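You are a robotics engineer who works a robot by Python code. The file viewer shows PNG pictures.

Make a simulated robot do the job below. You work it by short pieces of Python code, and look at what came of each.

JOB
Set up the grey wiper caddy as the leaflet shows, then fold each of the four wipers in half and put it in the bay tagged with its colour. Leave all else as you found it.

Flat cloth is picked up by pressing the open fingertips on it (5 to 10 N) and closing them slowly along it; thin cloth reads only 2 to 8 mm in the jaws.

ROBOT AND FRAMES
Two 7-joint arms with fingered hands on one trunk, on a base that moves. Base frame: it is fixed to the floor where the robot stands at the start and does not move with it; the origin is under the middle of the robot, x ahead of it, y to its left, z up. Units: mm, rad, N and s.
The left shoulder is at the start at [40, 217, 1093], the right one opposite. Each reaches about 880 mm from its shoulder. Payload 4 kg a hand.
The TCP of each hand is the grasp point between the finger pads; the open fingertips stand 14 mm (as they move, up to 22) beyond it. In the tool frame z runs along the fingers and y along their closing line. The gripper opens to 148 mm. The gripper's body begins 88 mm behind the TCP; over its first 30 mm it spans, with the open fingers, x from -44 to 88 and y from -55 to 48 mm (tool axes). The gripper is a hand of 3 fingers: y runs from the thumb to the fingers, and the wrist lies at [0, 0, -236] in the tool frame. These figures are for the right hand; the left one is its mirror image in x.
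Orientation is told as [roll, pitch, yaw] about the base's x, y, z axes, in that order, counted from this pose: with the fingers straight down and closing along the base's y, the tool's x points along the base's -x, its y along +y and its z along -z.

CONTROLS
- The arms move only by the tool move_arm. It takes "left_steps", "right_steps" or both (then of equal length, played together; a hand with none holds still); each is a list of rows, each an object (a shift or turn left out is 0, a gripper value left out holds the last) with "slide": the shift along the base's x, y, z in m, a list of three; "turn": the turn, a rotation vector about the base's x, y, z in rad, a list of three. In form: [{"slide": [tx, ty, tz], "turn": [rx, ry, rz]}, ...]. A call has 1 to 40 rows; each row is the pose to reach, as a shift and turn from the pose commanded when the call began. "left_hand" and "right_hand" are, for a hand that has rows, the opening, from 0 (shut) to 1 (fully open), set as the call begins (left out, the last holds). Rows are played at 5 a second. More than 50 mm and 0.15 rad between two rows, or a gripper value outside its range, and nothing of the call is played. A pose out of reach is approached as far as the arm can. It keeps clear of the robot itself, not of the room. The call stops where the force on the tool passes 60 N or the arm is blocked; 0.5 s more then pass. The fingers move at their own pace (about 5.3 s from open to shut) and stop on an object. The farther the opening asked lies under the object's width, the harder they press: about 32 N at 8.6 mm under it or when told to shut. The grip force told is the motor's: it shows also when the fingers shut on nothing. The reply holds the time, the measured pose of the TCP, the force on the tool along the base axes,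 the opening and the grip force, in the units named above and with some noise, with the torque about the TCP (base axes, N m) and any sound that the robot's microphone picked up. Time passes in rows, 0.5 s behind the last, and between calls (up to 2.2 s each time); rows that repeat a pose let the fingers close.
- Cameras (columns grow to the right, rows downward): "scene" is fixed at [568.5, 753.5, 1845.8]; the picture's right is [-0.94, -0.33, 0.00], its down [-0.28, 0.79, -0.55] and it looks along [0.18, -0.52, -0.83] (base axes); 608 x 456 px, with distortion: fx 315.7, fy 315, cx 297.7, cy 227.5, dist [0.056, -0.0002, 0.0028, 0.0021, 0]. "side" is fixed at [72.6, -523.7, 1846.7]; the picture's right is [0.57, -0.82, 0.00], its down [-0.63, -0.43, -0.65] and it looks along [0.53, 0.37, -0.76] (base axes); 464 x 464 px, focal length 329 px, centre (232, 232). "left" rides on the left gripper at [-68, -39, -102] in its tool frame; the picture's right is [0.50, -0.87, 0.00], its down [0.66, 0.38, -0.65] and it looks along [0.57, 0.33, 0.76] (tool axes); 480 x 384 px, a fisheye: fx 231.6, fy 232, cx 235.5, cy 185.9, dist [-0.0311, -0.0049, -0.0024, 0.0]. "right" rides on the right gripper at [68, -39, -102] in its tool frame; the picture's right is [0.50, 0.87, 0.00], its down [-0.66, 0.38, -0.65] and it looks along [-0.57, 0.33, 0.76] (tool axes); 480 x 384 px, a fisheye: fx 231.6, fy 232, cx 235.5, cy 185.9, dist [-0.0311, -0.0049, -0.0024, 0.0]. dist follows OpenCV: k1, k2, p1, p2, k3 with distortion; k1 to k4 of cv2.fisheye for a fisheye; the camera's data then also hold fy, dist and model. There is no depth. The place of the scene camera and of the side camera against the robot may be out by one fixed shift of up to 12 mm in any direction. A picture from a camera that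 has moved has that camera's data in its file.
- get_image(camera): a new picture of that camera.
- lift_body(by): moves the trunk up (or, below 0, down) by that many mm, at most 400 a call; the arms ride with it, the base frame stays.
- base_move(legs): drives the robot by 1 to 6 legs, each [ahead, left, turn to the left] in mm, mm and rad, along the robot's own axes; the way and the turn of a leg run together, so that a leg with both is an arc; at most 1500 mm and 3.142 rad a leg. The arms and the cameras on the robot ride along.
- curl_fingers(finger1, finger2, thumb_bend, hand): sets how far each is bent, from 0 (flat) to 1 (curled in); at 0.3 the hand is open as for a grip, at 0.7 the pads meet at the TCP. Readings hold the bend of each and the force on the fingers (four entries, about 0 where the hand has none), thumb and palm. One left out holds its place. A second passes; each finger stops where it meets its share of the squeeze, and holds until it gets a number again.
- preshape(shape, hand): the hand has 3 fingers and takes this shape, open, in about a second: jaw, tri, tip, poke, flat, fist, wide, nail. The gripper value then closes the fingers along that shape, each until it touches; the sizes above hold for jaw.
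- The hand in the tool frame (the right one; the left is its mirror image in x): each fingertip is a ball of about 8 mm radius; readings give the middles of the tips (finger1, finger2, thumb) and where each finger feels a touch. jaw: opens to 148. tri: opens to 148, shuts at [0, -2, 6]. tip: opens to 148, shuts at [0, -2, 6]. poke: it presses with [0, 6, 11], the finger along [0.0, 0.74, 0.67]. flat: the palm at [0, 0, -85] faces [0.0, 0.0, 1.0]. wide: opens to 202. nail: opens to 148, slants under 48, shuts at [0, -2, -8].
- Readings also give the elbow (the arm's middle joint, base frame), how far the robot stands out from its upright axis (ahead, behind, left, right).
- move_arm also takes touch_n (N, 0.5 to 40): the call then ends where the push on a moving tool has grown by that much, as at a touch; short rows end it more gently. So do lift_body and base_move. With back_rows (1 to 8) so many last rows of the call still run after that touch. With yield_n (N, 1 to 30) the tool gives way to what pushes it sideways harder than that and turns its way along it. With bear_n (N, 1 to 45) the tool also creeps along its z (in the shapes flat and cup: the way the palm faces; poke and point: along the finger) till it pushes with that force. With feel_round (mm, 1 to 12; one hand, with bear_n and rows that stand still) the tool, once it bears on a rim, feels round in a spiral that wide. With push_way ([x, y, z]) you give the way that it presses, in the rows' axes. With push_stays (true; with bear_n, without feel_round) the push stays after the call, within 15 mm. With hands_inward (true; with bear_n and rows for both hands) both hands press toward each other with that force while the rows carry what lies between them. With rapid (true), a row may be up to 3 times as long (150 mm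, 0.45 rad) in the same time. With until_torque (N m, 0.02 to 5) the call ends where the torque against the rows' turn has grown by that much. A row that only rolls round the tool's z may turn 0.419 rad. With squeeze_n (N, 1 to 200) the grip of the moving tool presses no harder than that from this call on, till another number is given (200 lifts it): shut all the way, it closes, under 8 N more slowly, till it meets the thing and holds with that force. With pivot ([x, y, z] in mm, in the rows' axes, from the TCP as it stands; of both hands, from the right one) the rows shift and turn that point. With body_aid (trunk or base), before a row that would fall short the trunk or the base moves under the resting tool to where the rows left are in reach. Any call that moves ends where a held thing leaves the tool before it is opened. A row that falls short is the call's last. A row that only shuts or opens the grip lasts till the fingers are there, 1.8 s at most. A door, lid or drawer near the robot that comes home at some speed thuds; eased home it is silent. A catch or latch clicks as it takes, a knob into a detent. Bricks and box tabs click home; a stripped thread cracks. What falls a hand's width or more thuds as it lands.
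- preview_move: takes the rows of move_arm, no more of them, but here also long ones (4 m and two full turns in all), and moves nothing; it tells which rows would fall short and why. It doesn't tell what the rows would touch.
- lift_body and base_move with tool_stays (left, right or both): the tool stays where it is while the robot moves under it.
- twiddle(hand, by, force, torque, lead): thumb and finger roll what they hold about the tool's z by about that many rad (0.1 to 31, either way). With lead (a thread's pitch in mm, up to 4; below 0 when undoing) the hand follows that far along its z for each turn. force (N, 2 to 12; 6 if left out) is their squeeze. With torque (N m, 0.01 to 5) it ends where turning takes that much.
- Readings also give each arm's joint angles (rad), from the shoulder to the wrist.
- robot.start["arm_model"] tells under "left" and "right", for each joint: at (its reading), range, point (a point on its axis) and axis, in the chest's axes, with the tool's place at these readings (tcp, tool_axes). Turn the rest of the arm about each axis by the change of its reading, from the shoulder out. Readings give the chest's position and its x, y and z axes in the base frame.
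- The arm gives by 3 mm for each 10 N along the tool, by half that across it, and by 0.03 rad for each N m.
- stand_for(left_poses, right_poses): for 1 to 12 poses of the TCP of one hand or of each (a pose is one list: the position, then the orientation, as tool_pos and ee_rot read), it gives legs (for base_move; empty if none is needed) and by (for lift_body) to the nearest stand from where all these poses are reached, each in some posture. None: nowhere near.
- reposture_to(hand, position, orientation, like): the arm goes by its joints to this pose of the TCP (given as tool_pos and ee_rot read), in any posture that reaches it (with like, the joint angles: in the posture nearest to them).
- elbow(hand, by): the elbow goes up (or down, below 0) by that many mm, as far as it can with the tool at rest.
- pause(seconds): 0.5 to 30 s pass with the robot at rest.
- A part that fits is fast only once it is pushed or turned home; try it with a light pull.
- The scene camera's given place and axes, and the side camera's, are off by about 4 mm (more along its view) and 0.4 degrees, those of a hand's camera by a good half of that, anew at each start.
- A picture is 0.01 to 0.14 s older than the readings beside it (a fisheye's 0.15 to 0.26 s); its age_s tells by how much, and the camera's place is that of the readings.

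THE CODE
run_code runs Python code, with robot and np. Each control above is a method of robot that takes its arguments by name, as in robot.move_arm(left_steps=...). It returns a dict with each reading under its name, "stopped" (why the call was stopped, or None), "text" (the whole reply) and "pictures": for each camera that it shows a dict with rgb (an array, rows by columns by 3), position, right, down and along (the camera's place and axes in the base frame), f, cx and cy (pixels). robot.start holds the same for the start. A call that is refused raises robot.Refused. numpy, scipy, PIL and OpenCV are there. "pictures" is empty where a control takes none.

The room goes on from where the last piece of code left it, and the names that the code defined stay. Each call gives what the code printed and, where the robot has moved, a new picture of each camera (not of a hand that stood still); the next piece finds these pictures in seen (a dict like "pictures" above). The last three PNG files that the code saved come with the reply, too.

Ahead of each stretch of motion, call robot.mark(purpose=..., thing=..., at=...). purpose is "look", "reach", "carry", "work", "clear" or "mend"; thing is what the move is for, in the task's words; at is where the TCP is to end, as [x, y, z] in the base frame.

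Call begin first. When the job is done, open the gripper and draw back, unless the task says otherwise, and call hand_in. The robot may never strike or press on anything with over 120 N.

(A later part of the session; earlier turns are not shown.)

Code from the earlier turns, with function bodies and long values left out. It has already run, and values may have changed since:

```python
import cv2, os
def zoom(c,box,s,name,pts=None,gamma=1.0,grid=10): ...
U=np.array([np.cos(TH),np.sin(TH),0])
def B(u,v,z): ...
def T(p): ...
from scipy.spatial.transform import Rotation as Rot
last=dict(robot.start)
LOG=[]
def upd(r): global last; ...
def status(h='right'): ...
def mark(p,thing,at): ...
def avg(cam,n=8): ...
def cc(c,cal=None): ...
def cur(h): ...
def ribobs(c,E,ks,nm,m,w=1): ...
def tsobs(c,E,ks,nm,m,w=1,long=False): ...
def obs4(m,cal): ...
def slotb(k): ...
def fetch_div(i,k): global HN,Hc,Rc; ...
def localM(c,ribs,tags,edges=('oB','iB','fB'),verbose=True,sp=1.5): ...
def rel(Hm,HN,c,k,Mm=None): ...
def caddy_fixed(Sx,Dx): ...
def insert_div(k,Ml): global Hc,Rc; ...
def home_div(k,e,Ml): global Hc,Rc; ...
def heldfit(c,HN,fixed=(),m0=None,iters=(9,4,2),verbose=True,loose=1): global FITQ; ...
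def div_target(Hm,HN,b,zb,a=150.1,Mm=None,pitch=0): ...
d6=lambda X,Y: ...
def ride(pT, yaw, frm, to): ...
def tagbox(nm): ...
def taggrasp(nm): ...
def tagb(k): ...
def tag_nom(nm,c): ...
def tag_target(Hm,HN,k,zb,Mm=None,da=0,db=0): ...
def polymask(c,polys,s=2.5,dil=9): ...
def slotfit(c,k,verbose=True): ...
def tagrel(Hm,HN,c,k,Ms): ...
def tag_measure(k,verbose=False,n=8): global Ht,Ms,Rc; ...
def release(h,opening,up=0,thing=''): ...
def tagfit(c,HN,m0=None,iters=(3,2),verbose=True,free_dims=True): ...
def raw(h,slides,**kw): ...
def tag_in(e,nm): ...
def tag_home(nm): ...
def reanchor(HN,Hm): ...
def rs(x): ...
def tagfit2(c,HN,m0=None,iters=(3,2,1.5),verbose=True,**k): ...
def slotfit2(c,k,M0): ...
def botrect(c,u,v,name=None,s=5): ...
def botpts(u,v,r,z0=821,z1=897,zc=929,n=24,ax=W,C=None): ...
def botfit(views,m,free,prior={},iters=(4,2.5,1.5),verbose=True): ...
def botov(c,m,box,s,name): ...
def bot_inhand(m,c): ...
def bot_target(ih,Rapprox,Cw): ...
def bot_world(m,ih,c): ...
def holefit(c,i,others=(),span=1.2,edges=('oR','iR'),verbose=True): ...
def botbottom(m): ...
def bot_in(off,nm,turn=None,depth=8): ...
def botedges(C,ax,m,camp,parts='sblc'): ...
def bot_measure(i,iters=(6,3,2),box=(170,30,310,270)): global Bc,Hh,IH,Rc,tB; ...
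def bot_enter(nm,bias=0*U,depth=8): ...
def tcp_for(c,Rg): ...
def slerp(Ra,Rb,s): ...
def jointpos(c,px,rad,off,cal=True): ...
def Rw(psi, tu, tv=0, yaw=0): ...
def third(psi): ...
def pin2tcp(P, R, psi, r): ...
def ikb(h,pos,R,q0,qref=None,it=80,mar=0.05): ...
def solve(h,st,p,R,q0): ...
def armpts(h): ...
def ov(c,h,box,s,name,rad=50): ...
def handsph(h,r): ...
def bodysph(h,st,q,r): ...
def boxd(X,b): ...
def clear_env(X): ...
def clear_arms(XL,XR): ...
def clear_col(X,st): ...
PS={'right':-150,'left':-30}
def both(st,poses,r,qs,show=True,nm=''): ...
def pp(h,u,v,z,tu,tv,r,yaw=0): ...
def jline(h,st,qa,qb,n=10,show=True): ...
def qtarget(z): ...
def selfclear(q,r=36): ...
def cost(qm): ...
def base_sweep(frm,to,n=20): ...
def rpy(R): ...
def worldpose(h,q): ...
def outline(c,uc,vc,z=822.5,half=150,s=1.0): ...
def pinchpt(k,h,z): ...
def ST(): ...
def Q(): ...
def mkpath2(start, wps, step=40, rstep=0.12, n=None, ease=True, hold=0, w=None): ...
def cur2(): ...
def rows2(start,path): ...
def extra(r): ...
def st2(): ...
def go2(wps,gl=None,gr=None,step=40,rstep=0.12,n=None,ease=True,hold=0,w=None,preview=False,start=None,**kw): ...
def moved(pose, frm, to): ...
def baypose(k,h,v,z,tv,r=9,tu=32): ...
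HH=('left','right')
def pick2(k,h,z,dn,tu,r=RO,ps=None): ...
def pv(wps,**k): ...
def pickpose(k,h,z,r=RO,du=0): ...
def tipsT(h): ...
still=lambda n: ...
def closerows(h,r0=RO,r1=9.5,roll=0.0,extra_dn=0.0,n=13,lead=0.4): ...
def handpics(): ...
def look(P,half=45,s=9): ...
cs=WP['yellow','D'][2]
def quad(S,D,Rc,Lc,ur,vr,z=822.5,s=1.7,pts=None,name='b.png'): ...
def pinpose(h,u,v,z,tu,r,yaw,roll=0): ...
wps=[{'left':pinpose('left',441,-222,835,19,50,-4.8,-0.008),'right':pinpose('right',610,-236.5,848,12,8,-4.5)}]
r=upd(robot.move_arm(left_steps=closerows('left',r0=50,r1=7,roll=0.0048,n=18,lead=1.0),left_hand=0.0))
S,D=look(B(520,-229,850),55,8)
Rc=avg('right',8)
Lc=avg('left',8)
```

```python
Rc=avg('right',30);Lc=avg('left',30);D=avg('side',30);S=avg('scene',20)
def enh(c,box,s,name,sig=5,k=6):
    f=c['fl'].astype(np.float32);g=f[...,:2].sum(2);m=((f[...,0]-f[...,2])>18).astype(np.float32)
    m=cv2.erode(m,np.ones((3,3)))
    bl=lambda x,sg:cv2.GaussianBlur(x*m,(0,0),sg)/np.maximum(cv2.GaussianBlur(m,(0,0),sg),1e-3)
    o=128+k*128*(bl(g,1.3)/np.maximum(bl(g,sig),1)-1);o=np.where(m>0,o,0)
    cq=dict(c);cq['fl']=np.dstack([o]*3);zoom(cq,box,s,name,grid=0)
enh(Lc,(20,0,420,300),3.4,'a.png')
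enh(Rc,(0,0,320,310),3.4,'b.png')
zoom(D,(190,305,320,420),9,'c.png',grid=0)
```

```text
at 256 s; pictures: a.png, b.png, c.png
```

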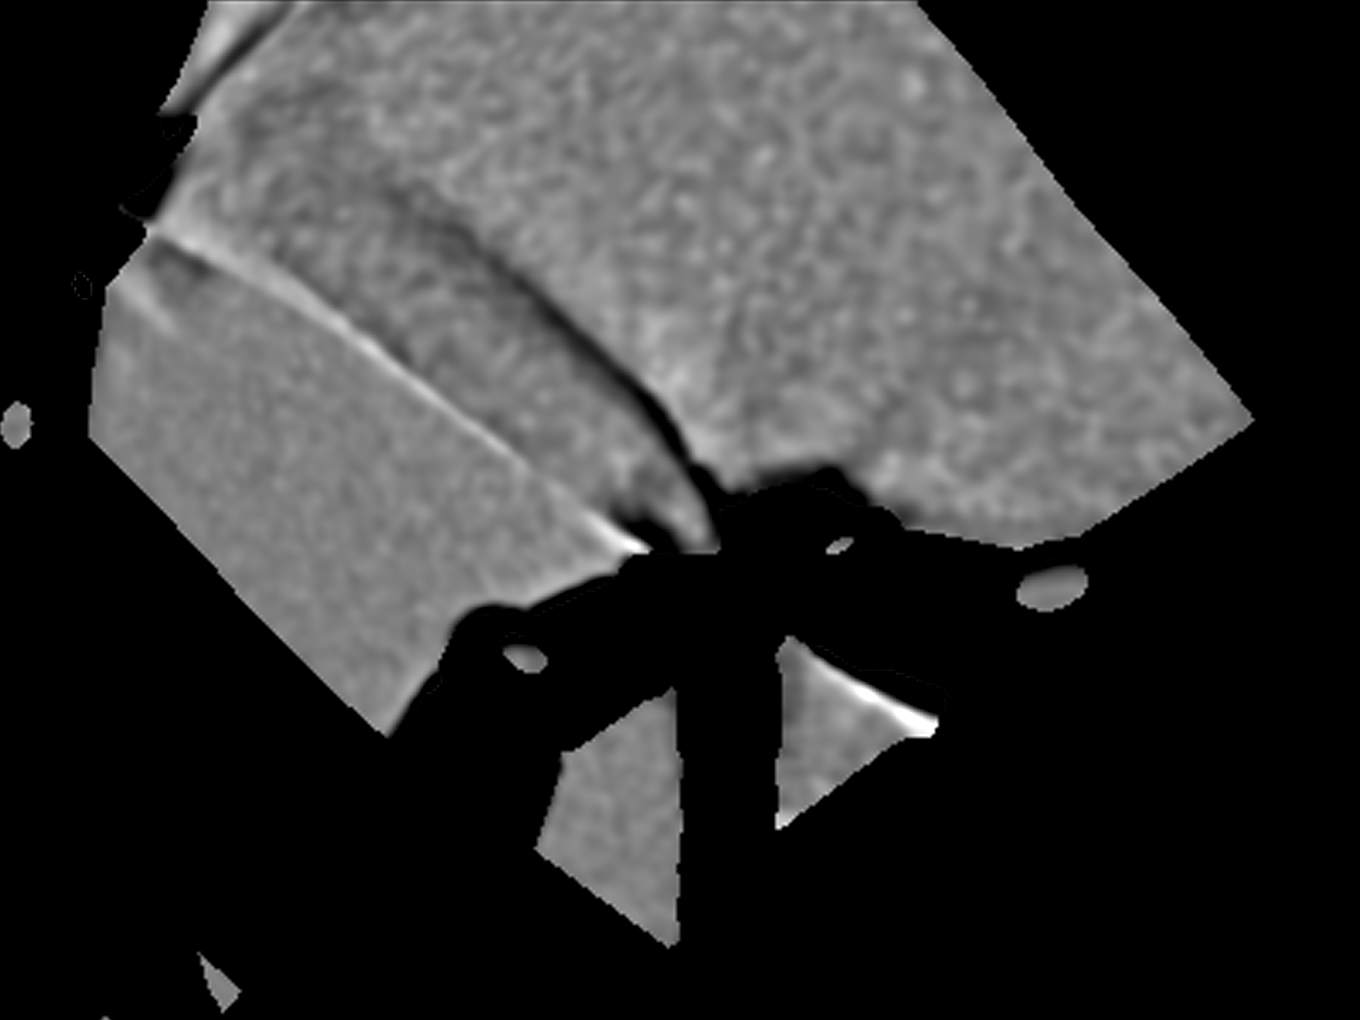

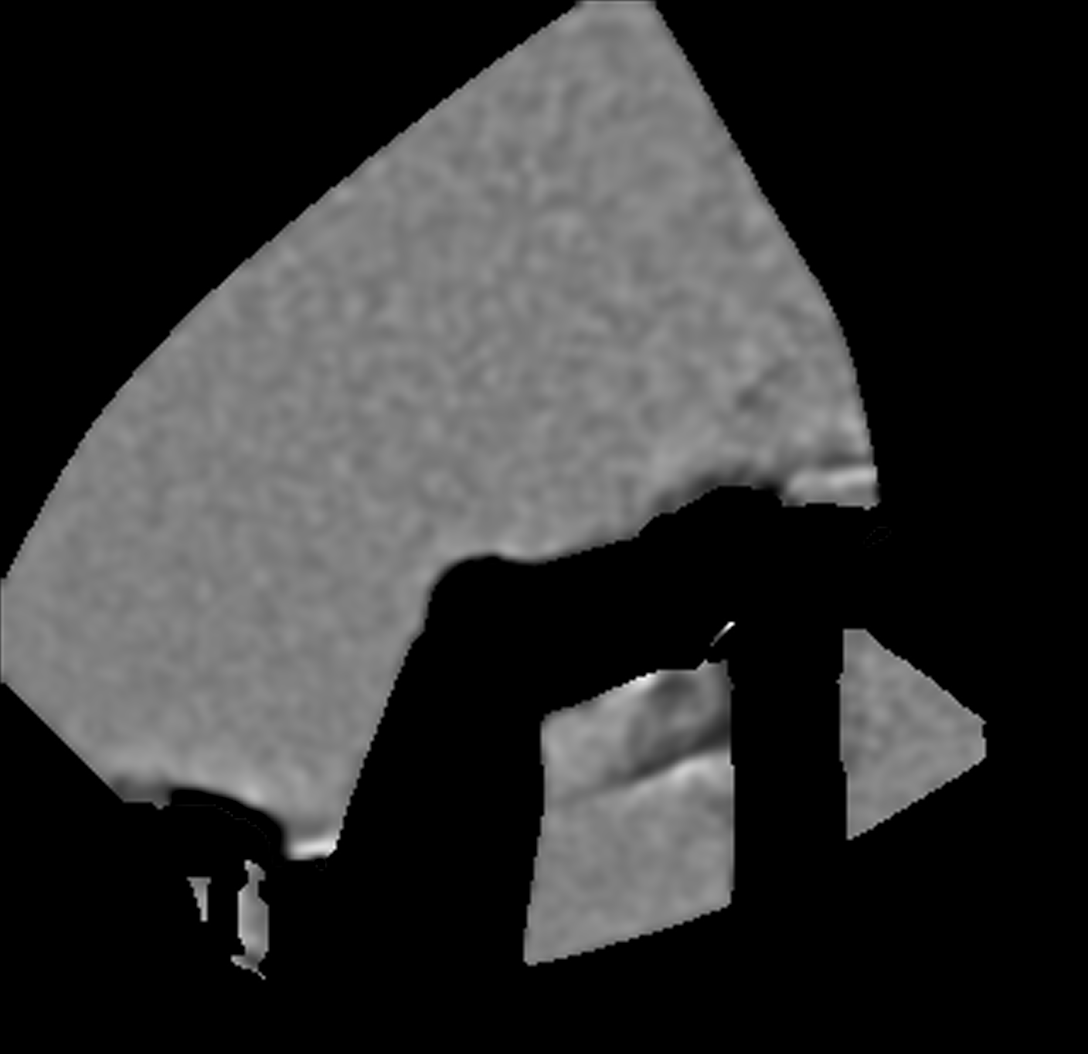

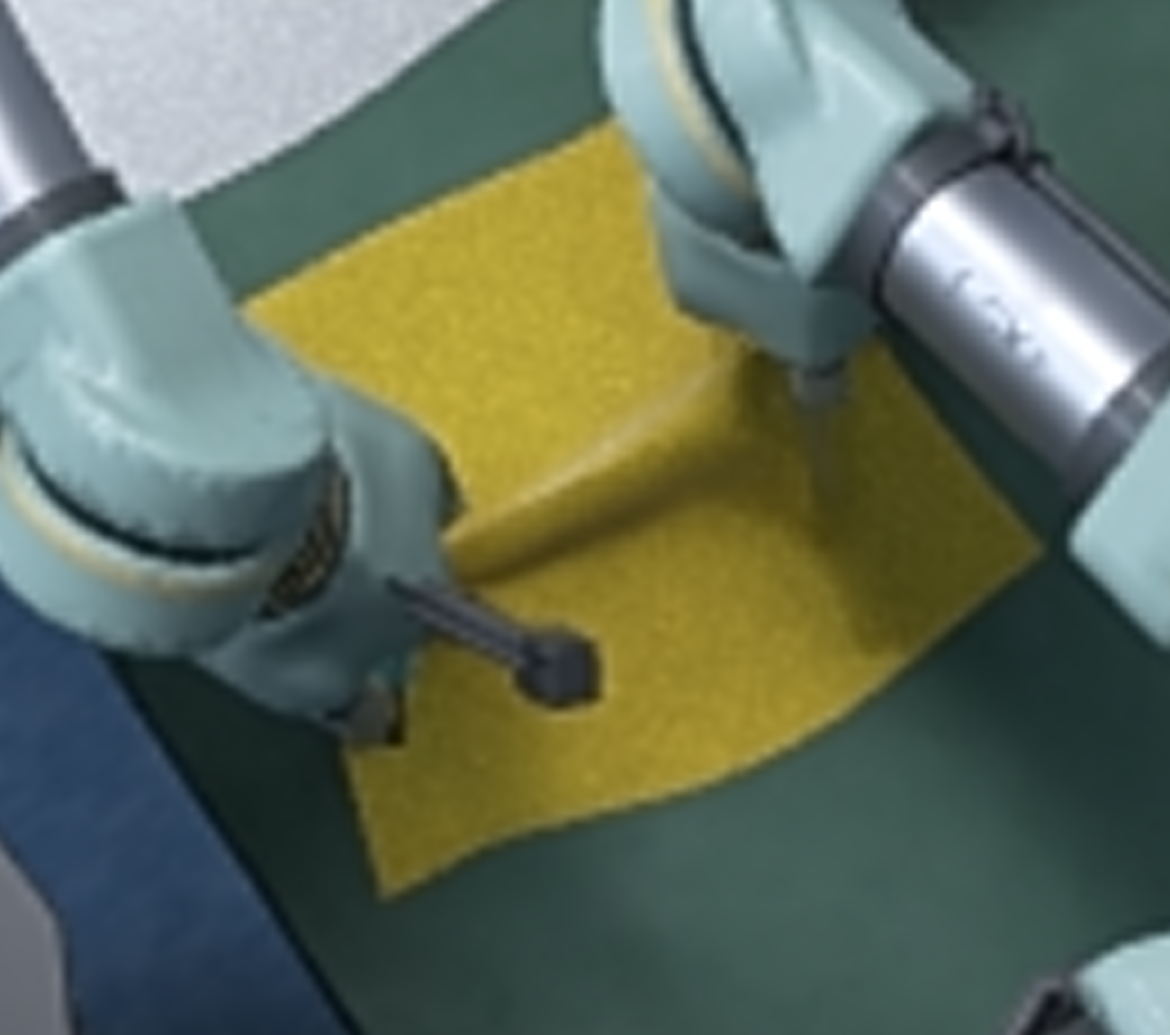

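```python
p,R=cur('left');e=R@third(PS['left'])
rows=[]
for i in range(1,10):
    dr=min(47,7.0*i);sl=0.5*dr*e+3*U*dr/47
    rows.append({'slide':[float(x)/1000 for x in sl]})
mark('mend','yellow wiper',p+23.5*e)
r=upd(robot.move_arm(left_steps=rows,left_hand=92/148,bear_n=7,push_way=[0,0,-1]));extra(r);st2()
for h in HH: print(h,tipsT(h).tolist())
S=avg('scene',8);D=avg('side',8);Rc=avg('right',6);Lc=avg('left',6)
quad(S,D,Rc,Lc,(350,700),(-400,-50),pts=list(cs));handpics()
```

```text
left t 258.5 T [ 468.7 -223.8  845.3] zdir [ 0.32 -0.04 -0.95] ydir [0.54 0.83 0.15] F [2.2 0.9 6.7] tq [-0.1   0.18 -0.1 ] gap 92.1 gf 0.0 stop None
   q [ 1.73 -0.1  -1.8   1.89 -2.28  1.51 -0.95] elb [ 355.   53. 1144.] tips [[-46.3, 27.4, 6.1], [44.6, 25.8, 5.2], [0.1, -55.8, 6.2]] stand [  48.4 -241.7   22.7] chestz 1093.4
   ff [0.0, 2.8, 0.0, 0.1, 1.8, 0.0] meanF [1.07, 0.09, 4.05]
right t 258.5 T [ 612.6 -236.5  855.1] zdir [ 0.21 -0.02 -0.98] ydir [ 0.42 -0.9   0.1 ] F [-0.7 -0.2 -1.8] tq [ 0.08 -0.1   0.03] gap 0.0 gf 14.6 stop None
   q [ 1.76  0.7  -1.87  1.89 -2.2   1.65 -0.92] elb [ 523. -507. 1143.] tips [[2.8, 0.7, 5.2], [-7.6, 2.6, 7.9], [0.3, -8.7, 7.3]] stand [  48.4 -241.7   22.7] chestz 1093.4
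   ff [0.0, 0.0, 0.0, 0.0, 0.0, 0.0] meanF [-0.65, -0.47, -1.21]
left [[521.5, -227.5, 856.9], [449.8, -177.6, 831.6], [440.4, -270.0, 830.8]]
right [[616.5, -236.0, 850.6], [608.6, -242.3, 846.3], [610.7, -228.6, 847.1]]
at 258 s; pictures: scene, left, side, b.png, h.png
```

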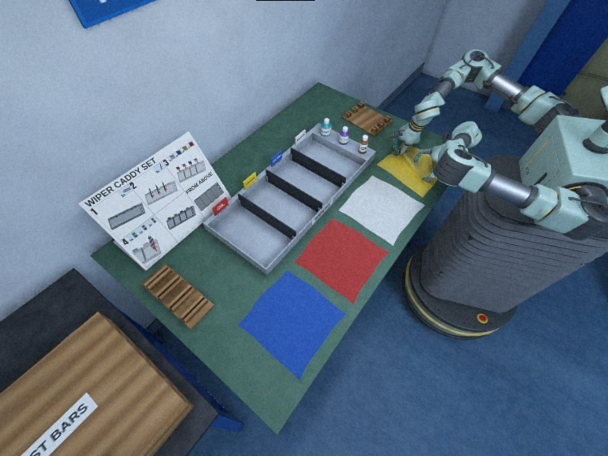

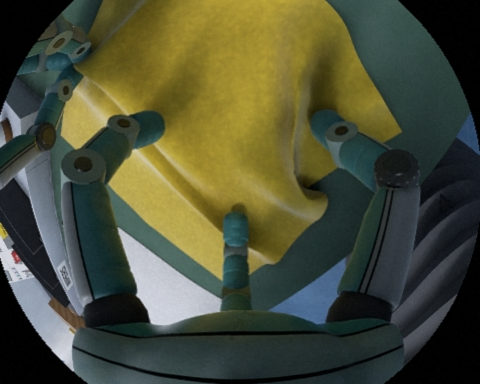

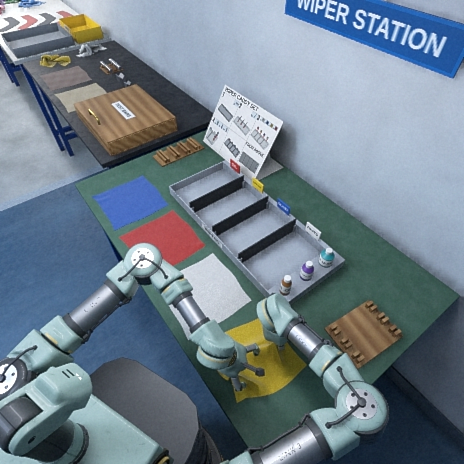

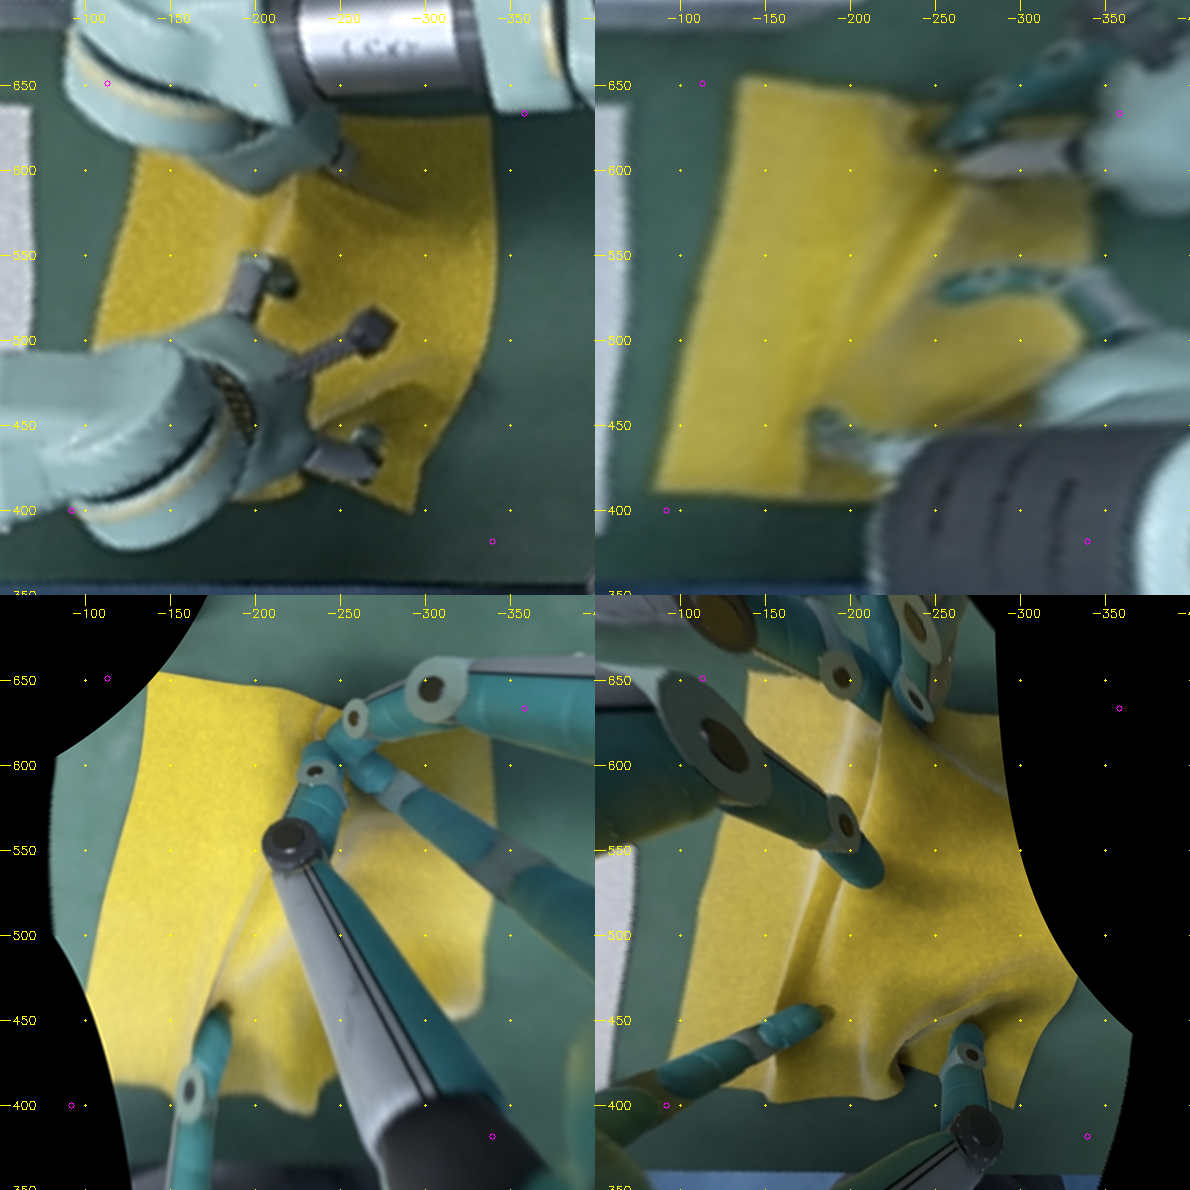

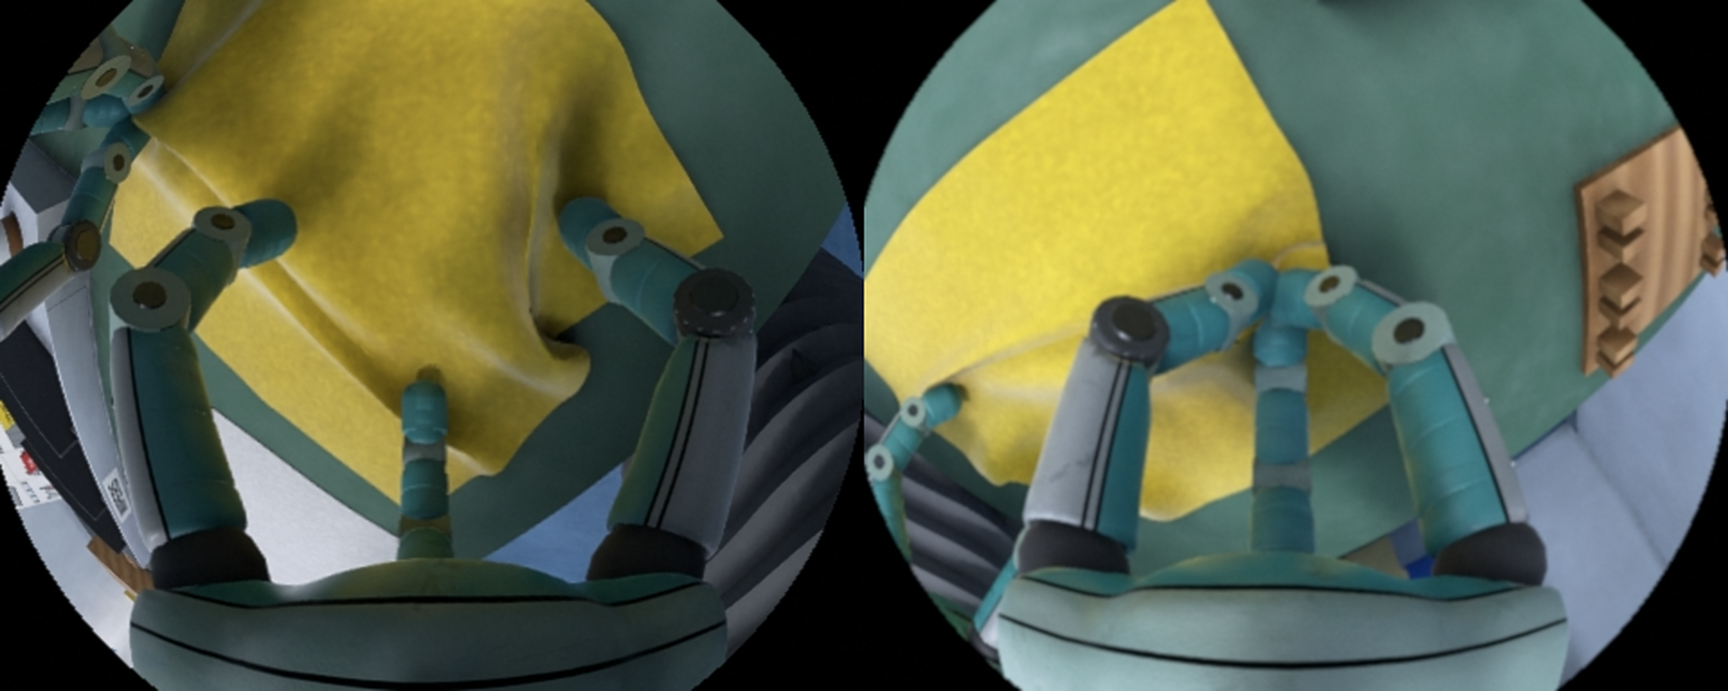

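```python
Rc=avg('right',20);Lc=avg('left',20);D=avg('side',20);S=avg('scene',20)
zoom(Lc,(170,90,420,310),5,'a.png',grid=10,gamma=0.65)
zoom(Rc,(0,180,200,320),6,'b.png',grid=10,gamma=1.1)
zoom(S,(370,150,440,205),16,'c.png',grid=10)
print(T(cc(Lc)['position']),T(cc(Rc)['position']))
```

```text
[ 467.52 -290.27  953.9 ] [ 636.45 -169.5   964.48]
at 258 s; pictures: a.png, b.png, c.png
```

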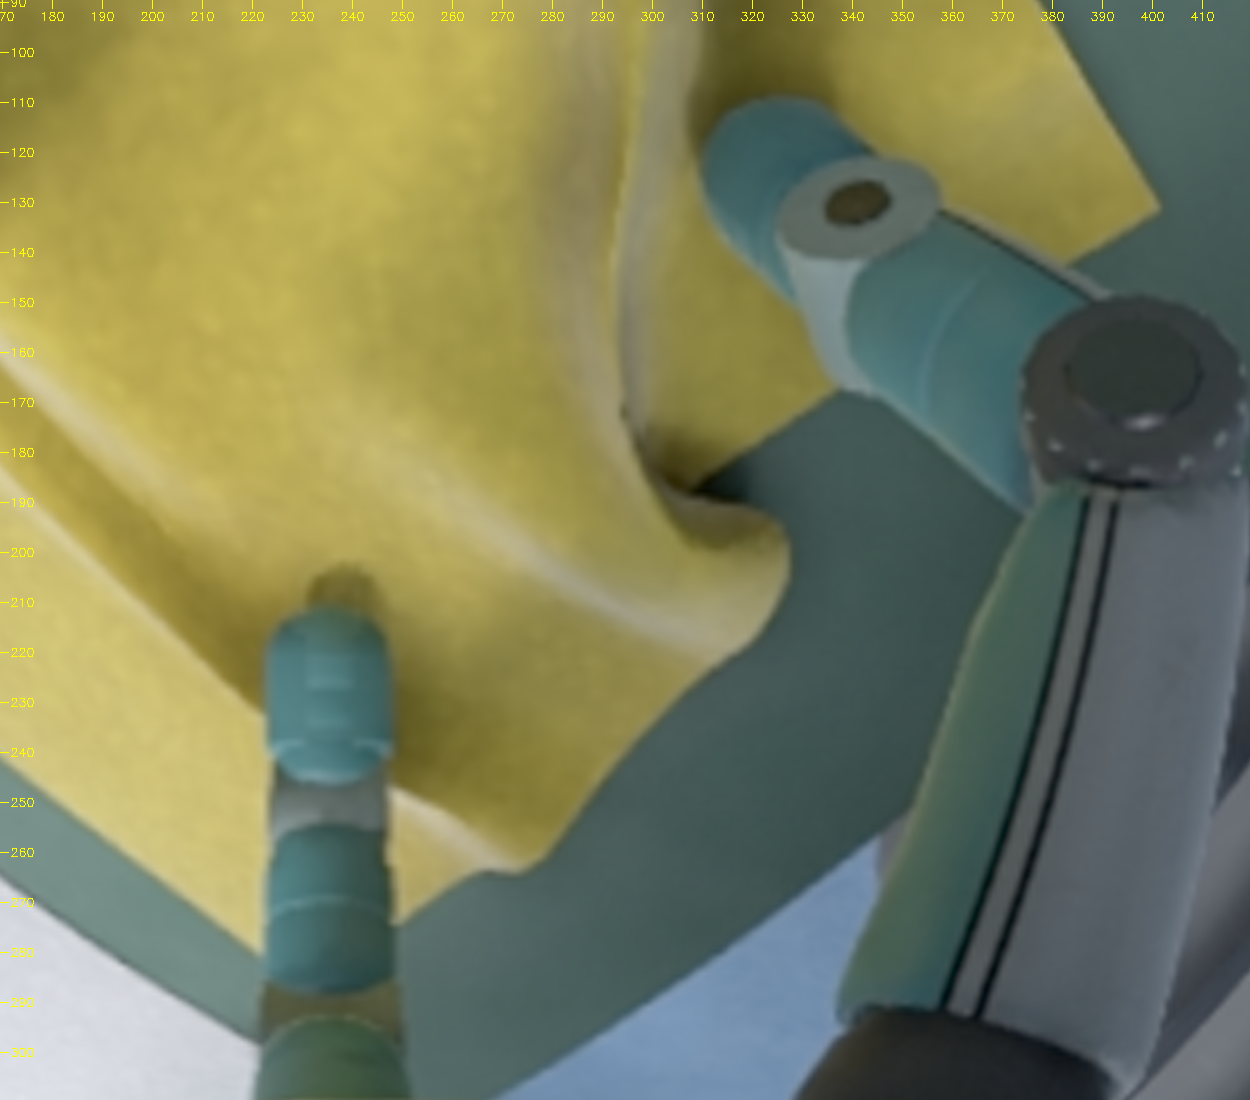

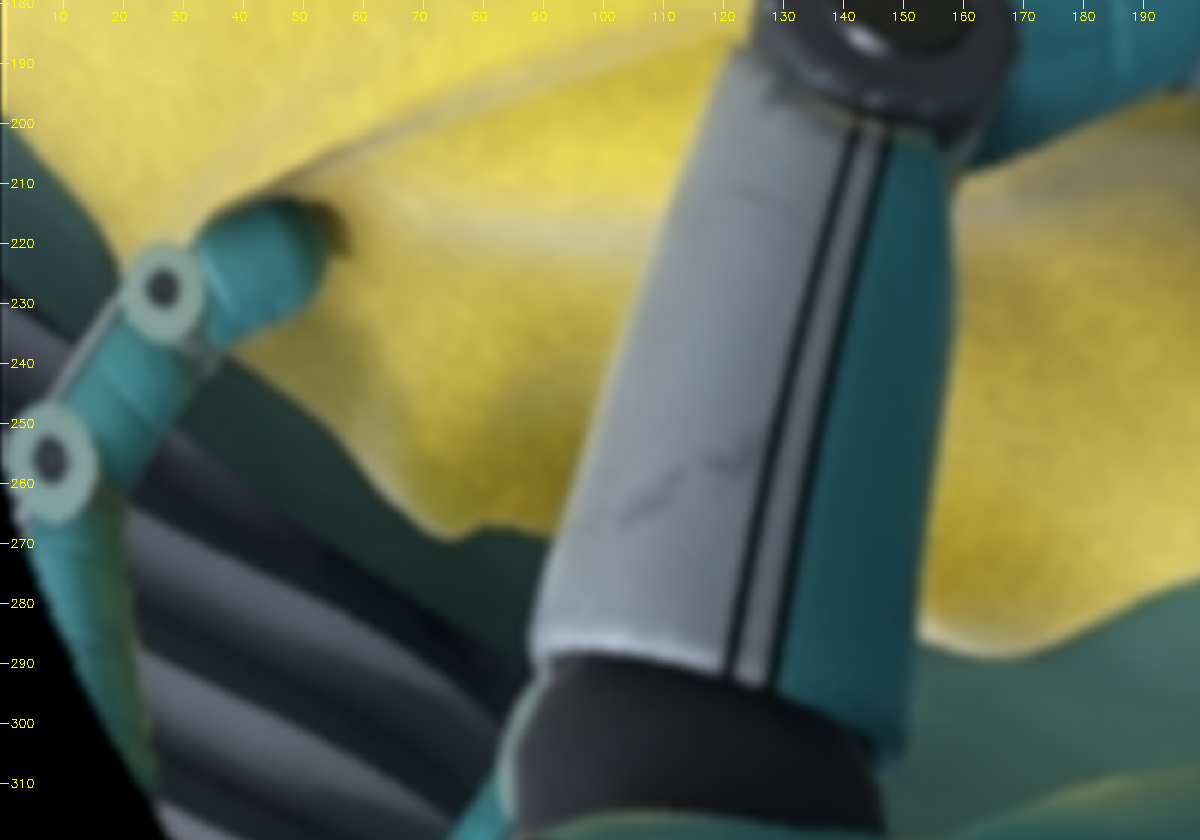

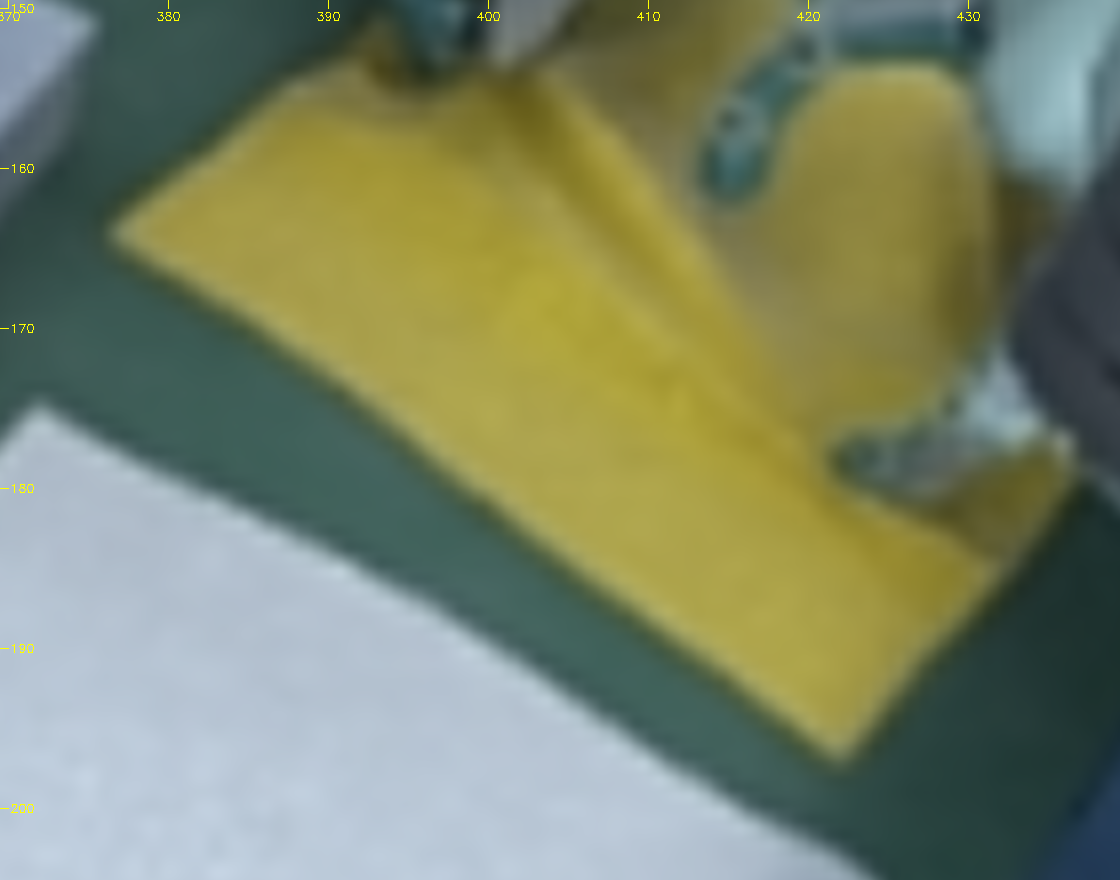

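```python
s0=cur2()
Rr=pinpose('right',610,-236.5,846,1,8,-4.5)
wps=[{'left':pinpose('left',446,-222,843,17,50,-4.8,-0.003),'right':pinpose('right',610,-236.5,846.5,10,8,-4.5)},
     {'left':pinpose('left',449,-211,845,7,30,-4.5,-0.003),'right':pinpose('right',610,-236.5,846,3,8,-4.5)},
     {'left':pinpose('left',449,-210,836,5,28,-4.5,-0.003),'right':Rr}]
res=pv(wps+[{'left':pinpose('left',449,-210,826,5,8,-4.5),'right':Rr},{'left':pinpose('left',445,-220,950,5,8,-4.5),'right':pinpose('right',610,-236.5,950,1,8,-4.5)}]);print(res)
if res[1]==['every row is in reach']:
    mark('mend','yellow wiper',wps[-1]['left'][0])
    r=go2(wps,gl=40/148,n=11,hold=0,w=[1,1,1.5])
    r=upd(robot.move_arm(left_steps=still(5),bear_n=8,push_way=[0,0,-1]));extra(r);st2()
    for h in HH: print(h,tipsT(h).tolist(),r.get(h+'_touch'))
    handpics()
```

```text
(8, ['every row is in reach'])
left t 261.3 T [ 462.1 -211.   841.1] zdir [ 0.09 -0.01 -1.  ] ydir [0.56 0.82 0.04] F [ 0.6 -0.2  0.6] tq [0.03 0.1  0.01] gap 38.9 gf 0.1 stop None
   q [ 1.72 -0.1  -1.78  1.71 -2.01  1.55 -1.23] elb [ 355.   53. 1140.] tips [[-23.8, 13.6, 6.3], [23.8, 13.5, 6.5], [0.1, -28.2, 6.4]] stand [  48.4 -241.8   22.7] chestz 1093.4
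   ff [0.1, 0.0, 0.1, 0.0, 0.1, 0.1] meanF [1.07, 0.09, 4.05]
right t 261.3 T [ 614.4 -236.8  851.5] zdir [ 0.01 -0.01 -1.  ] ydir [ 0.43 -0.91  0.01] F [-1.4  0.1  0.2] tq [ 0.01 -0.21  0.01] gap 0.0 gf 14.0 stop None
   q [ 1.73  0.68 -1.83  1.7  -1.99  1.68 -1.13] elb [ 525. -502. 1135.] tips [[2.8, 0.7, 5.2], [-7.6, 2.6, 7.9], [0.3, -8.7, 7.3]] stand [  48.4 -241.8   22.7] chestz 1093.4
   ff [0.0, 0.0, 0.0, 0.0, 0.0, 0.1] meanF [-0.65, -0.47, -1.21]
left t 262.5 T [ 461.4 -212.1  838. ] zdir [ 0.09 -0.01 -1.  ] ydir [0.57 0.82 0.04] F [ 0.1 -1.2  8.6] tq [-0.11  0.26  0.  ] gap 40.0 gf 0.0 stop None
   q [ 1.71 -0.1  -1.78  1.71 -2.01  1.55 -1.22] elb [ 355.   53. 1137.] tips [[-23.8, 13.6, 6.3], [23.9, 14.3, 5.7], [0.0, -27.2, 5.3]] stand [  48.3 -241.8   22.7] chestz 1093.4
   ff [0.0, 0.0, 0.1, 0.0, 0.1, 0.1] meanF [-0.18, -0.75, 5.41]
right t 262.5 T [ 614.2 -237.1  852.1] zdir [ 0.01 -0.01 -1.  ] ydir [ 0.43 -0.91  0.01] F [-1.1 -0.1  0.3] tq [ 0.03 -0.17  0.01] gap 0.0 gf 14.2 stop None
   q [ 1.73  0.68 -1.83  1.7  -1.99  1.68 -1.13] elb [ 525. -502. 1135.] tips [[2.8, 0.7, 5.2], [-7.6, 2.6, 7.9], [0.3, -8.7, 7.3]] stand [  48.3 -241.8   22.7] chestz 1093.4
   ff [0.0, 0.0, 0.0, 0.1, 0.0, 0.1] meanF [-1.04, 0.24, 0.16]
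left [[489.2, -214.5, 834.2], [450.4, -186.9, 831.0], [446.5, -234.6, 831.7]] None
right [[617.1, -236.6, 847.0], [608.6, -242.7, 844.2], [610.9, -229.1, 844.7]] None
at 263 s; pictures: scene, right, left, side, h.png
```

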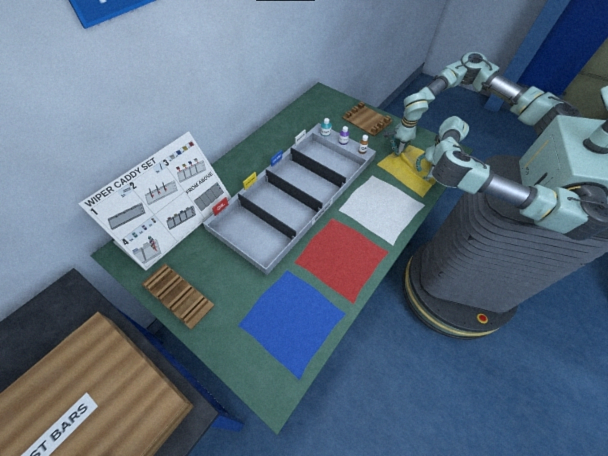

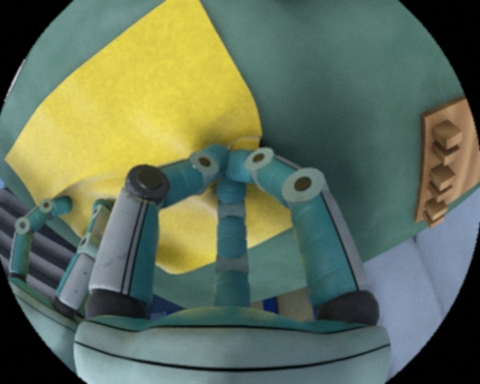

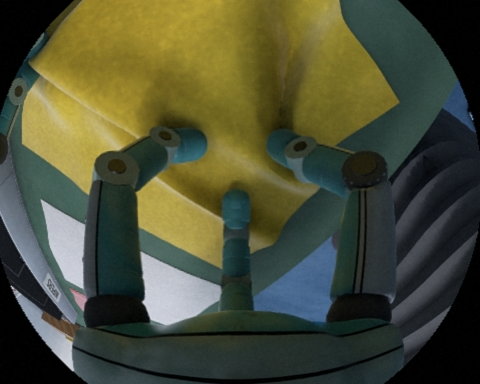

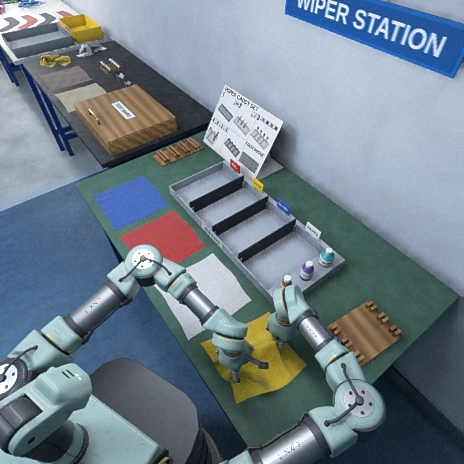

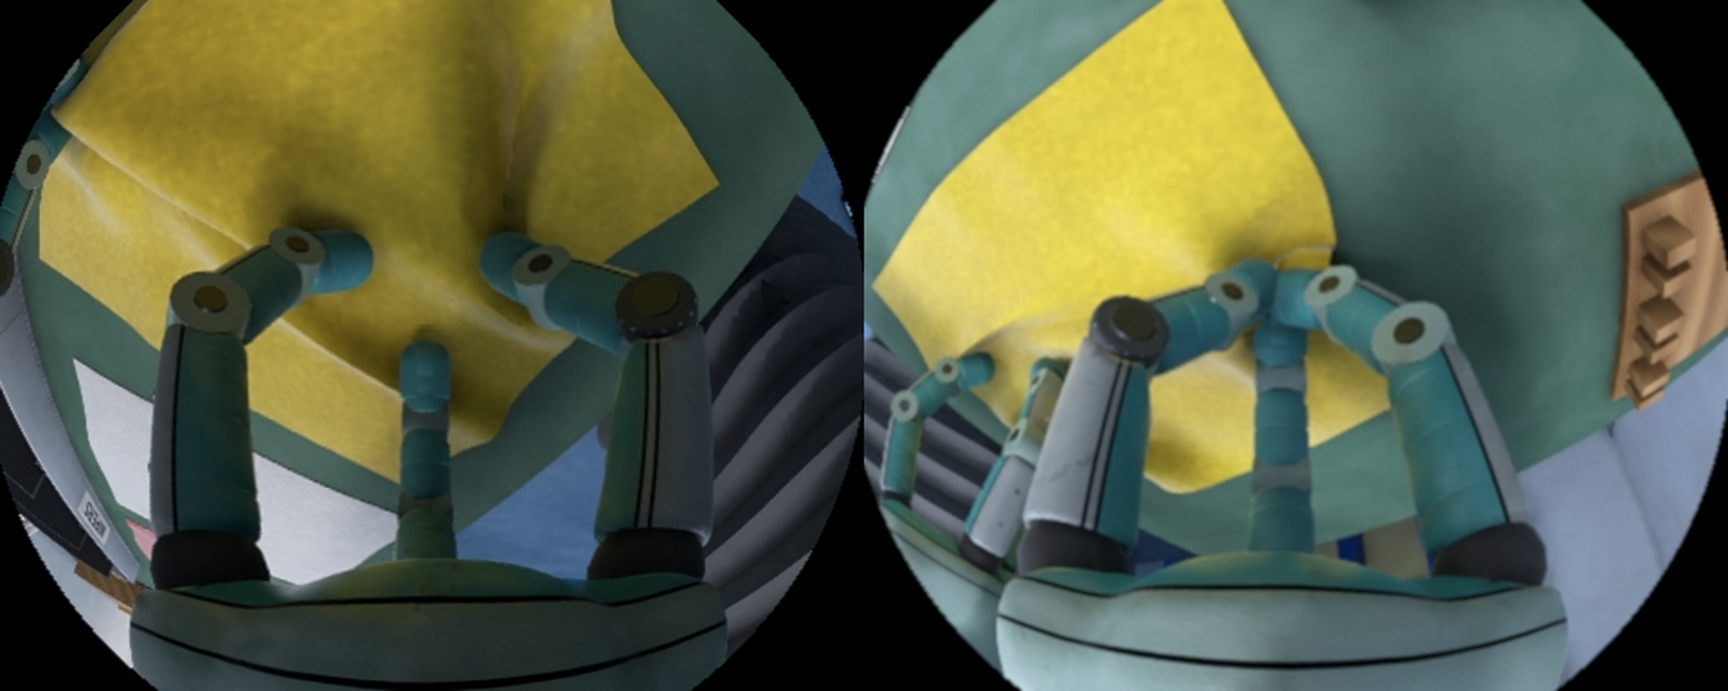

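```python
def cop(h,F0,tq0):
    F=np.array(last[h+'_contact_force'])-F0;tq=np.array(last[h+'_wrist_torque'])-tq0
    return T([-tq[1]/F[2]*1000,tq[0]/F[2]*1000,0])[:2].round(1),round(F[2],1)
F0L=np.array([0.7,-0.3,0.6]);tq0L=np.array(LOG[-2]['left_wrist_torque'])
print(cop('left',F0L,tq0L))
rows=[{'slide':[0,0,0],'turn':[float(x) for x in U*a]} for a in(-0.012,-0.022,-0.022)]
r=upd(robot.move_arm(left_steps=rows,bear_n=8.5,push_way=[0,0,-1]));status('left');print(last['left_finger forces'],cop('left',F0L,tq0L),tipsT('left').tolist())
```

```text
(array([-19.4, -17. ]), np.float64(8.0))
left t 263.5 T [ 461.8 -211.4  838.4] zdir [ 0.09 -0.03 -1.  ] ydir [0.57 0.82 0.03] F [-0.8 -1.1  7.5] tq [0.16 0.14 0.02] gap 39.6 gf 0.1 stop None
   q [ 1.7  -0.09 -1.78  1.72 -2.01  1.54 -1.22] elb [ 355.   57. 1135.] tips [[-23.8, 13.6, 6.3], [23.7, 12.8, 5.5], [-0.2, -28.4, 5.8]] stand [  48.4 -241.8   22.7] chestz 1093.4
[0.0, 0.0, 0.0, 0.0, 0.1, 0.1] (array([-4.6, 18.3]), np.float64(6.9)) [[489.6, -213.8, 834.6], [450.2, -187.5, 831.1], [446.4, -235.0, 831.9]]
at 264 s; pictures: scene, side
```

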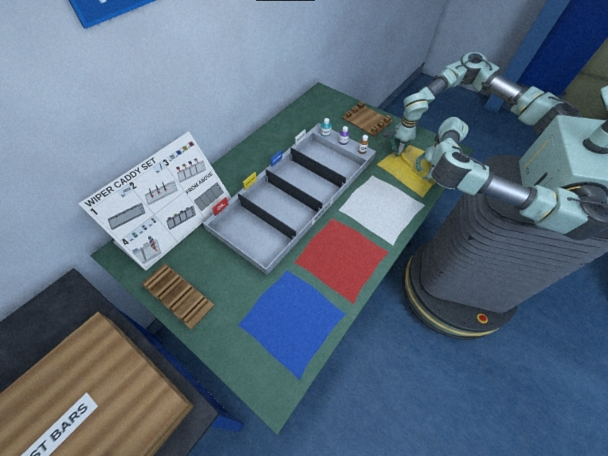

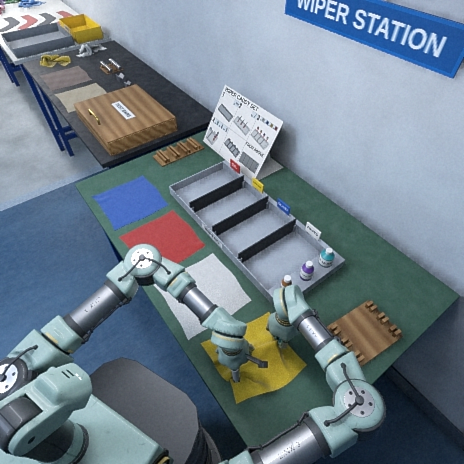

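```python
mark('work','yellow wiper',pinpose('left',449,-210,831,5,8,-4.5)[0])
r=upd(robot.move_arm(left_steps=closerows('left',r0=28,r1=8,roll=0.011,n=10,lead=0.6,extra_dn=0.3),left_hand=0.0));extra(r);st2()
for h in HH: print(h,tipsT(h).tolist())
S=avg('scene',8);D=avg('side',8);Rc=avg('right',6);Lc=avg('left',6)
quad(S,D,Rc,Lc,(350,700),(-400,-50),pts=list(cs));handpics();zoom(Lc,(140,90,340,260),5,'a.png',grid=0,gamma=0.65)
```

```text
['stopped in row 10 (left hand): the held thing left the tool; the commanded pose is now the measured one']
left t 266.7 T [ 453.  -210.2  835.4] zdir [ 0.09 -0.02 -1.  ] ydir [0.56 0.82 0.03] F [-0.6  0.3  6.2] tq [ 0.04  0.08 -0.01] gap 0.0 gf 27.7 stop stopped in row 10 (left hand): the held thing left the tool; the commanded pose is now the measured one
   q [ 1.71 -0.08 -1.78  1.76 -2.02  1.54 -1.19] elb [ 355.   58. 1138.] tips [[16.1, -8.4, -6.7], [-8.7, 6.7, 0.3], [0.1, -1.1, 6.7]] stand [  48.4 -241.8   22.7] chestz 1093.4
   ff [0.0, 0.0, 0.0, 0.1, 0.1, 0.0] meanF [1.77, -1.34, 3.33]
right t 266.7 T [ 614.5 -236.9  852.2] zdir [ 0.01 -0.01 -1.  ] ydir [ 0.43 -0.91  0.01] F [-0.3  0.2 -0.1] tq [-0.02 -0.04  0.01] gap 0.0 gf 14.9 stop stopped in row 10 (left hand): the held thing left the tool; the commanded pose is now the measured one
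   q [ 1.73  0.68 -1.83  1.7  -1.99  1.68 -1.13] elb [ 525. -502. 1135.] tips [[2.8, 0.7, 5.2], [-7.6, 2.6, 7.9], [0.3, -8.7, 7.3]] stand [  48.4 -241.8   22.7] chestz 1093.4
   ff [0.0, 0.0, 0.1, 0.0, 0.1, 0.0] meanF [-1.1, 0.35, 0.19]
left [[434.1, -208.1, 840.8], [463.6, -209.8, 836.4], [452.6, -211.4, 829.0]]
right [[617.4, -236.5, 846.9], [608.8, -242.6, 844.1], [611.2, -229.1, 844.7]]
at 292 s; pictures: scene, left, side, b.png, h.png, a.png
```

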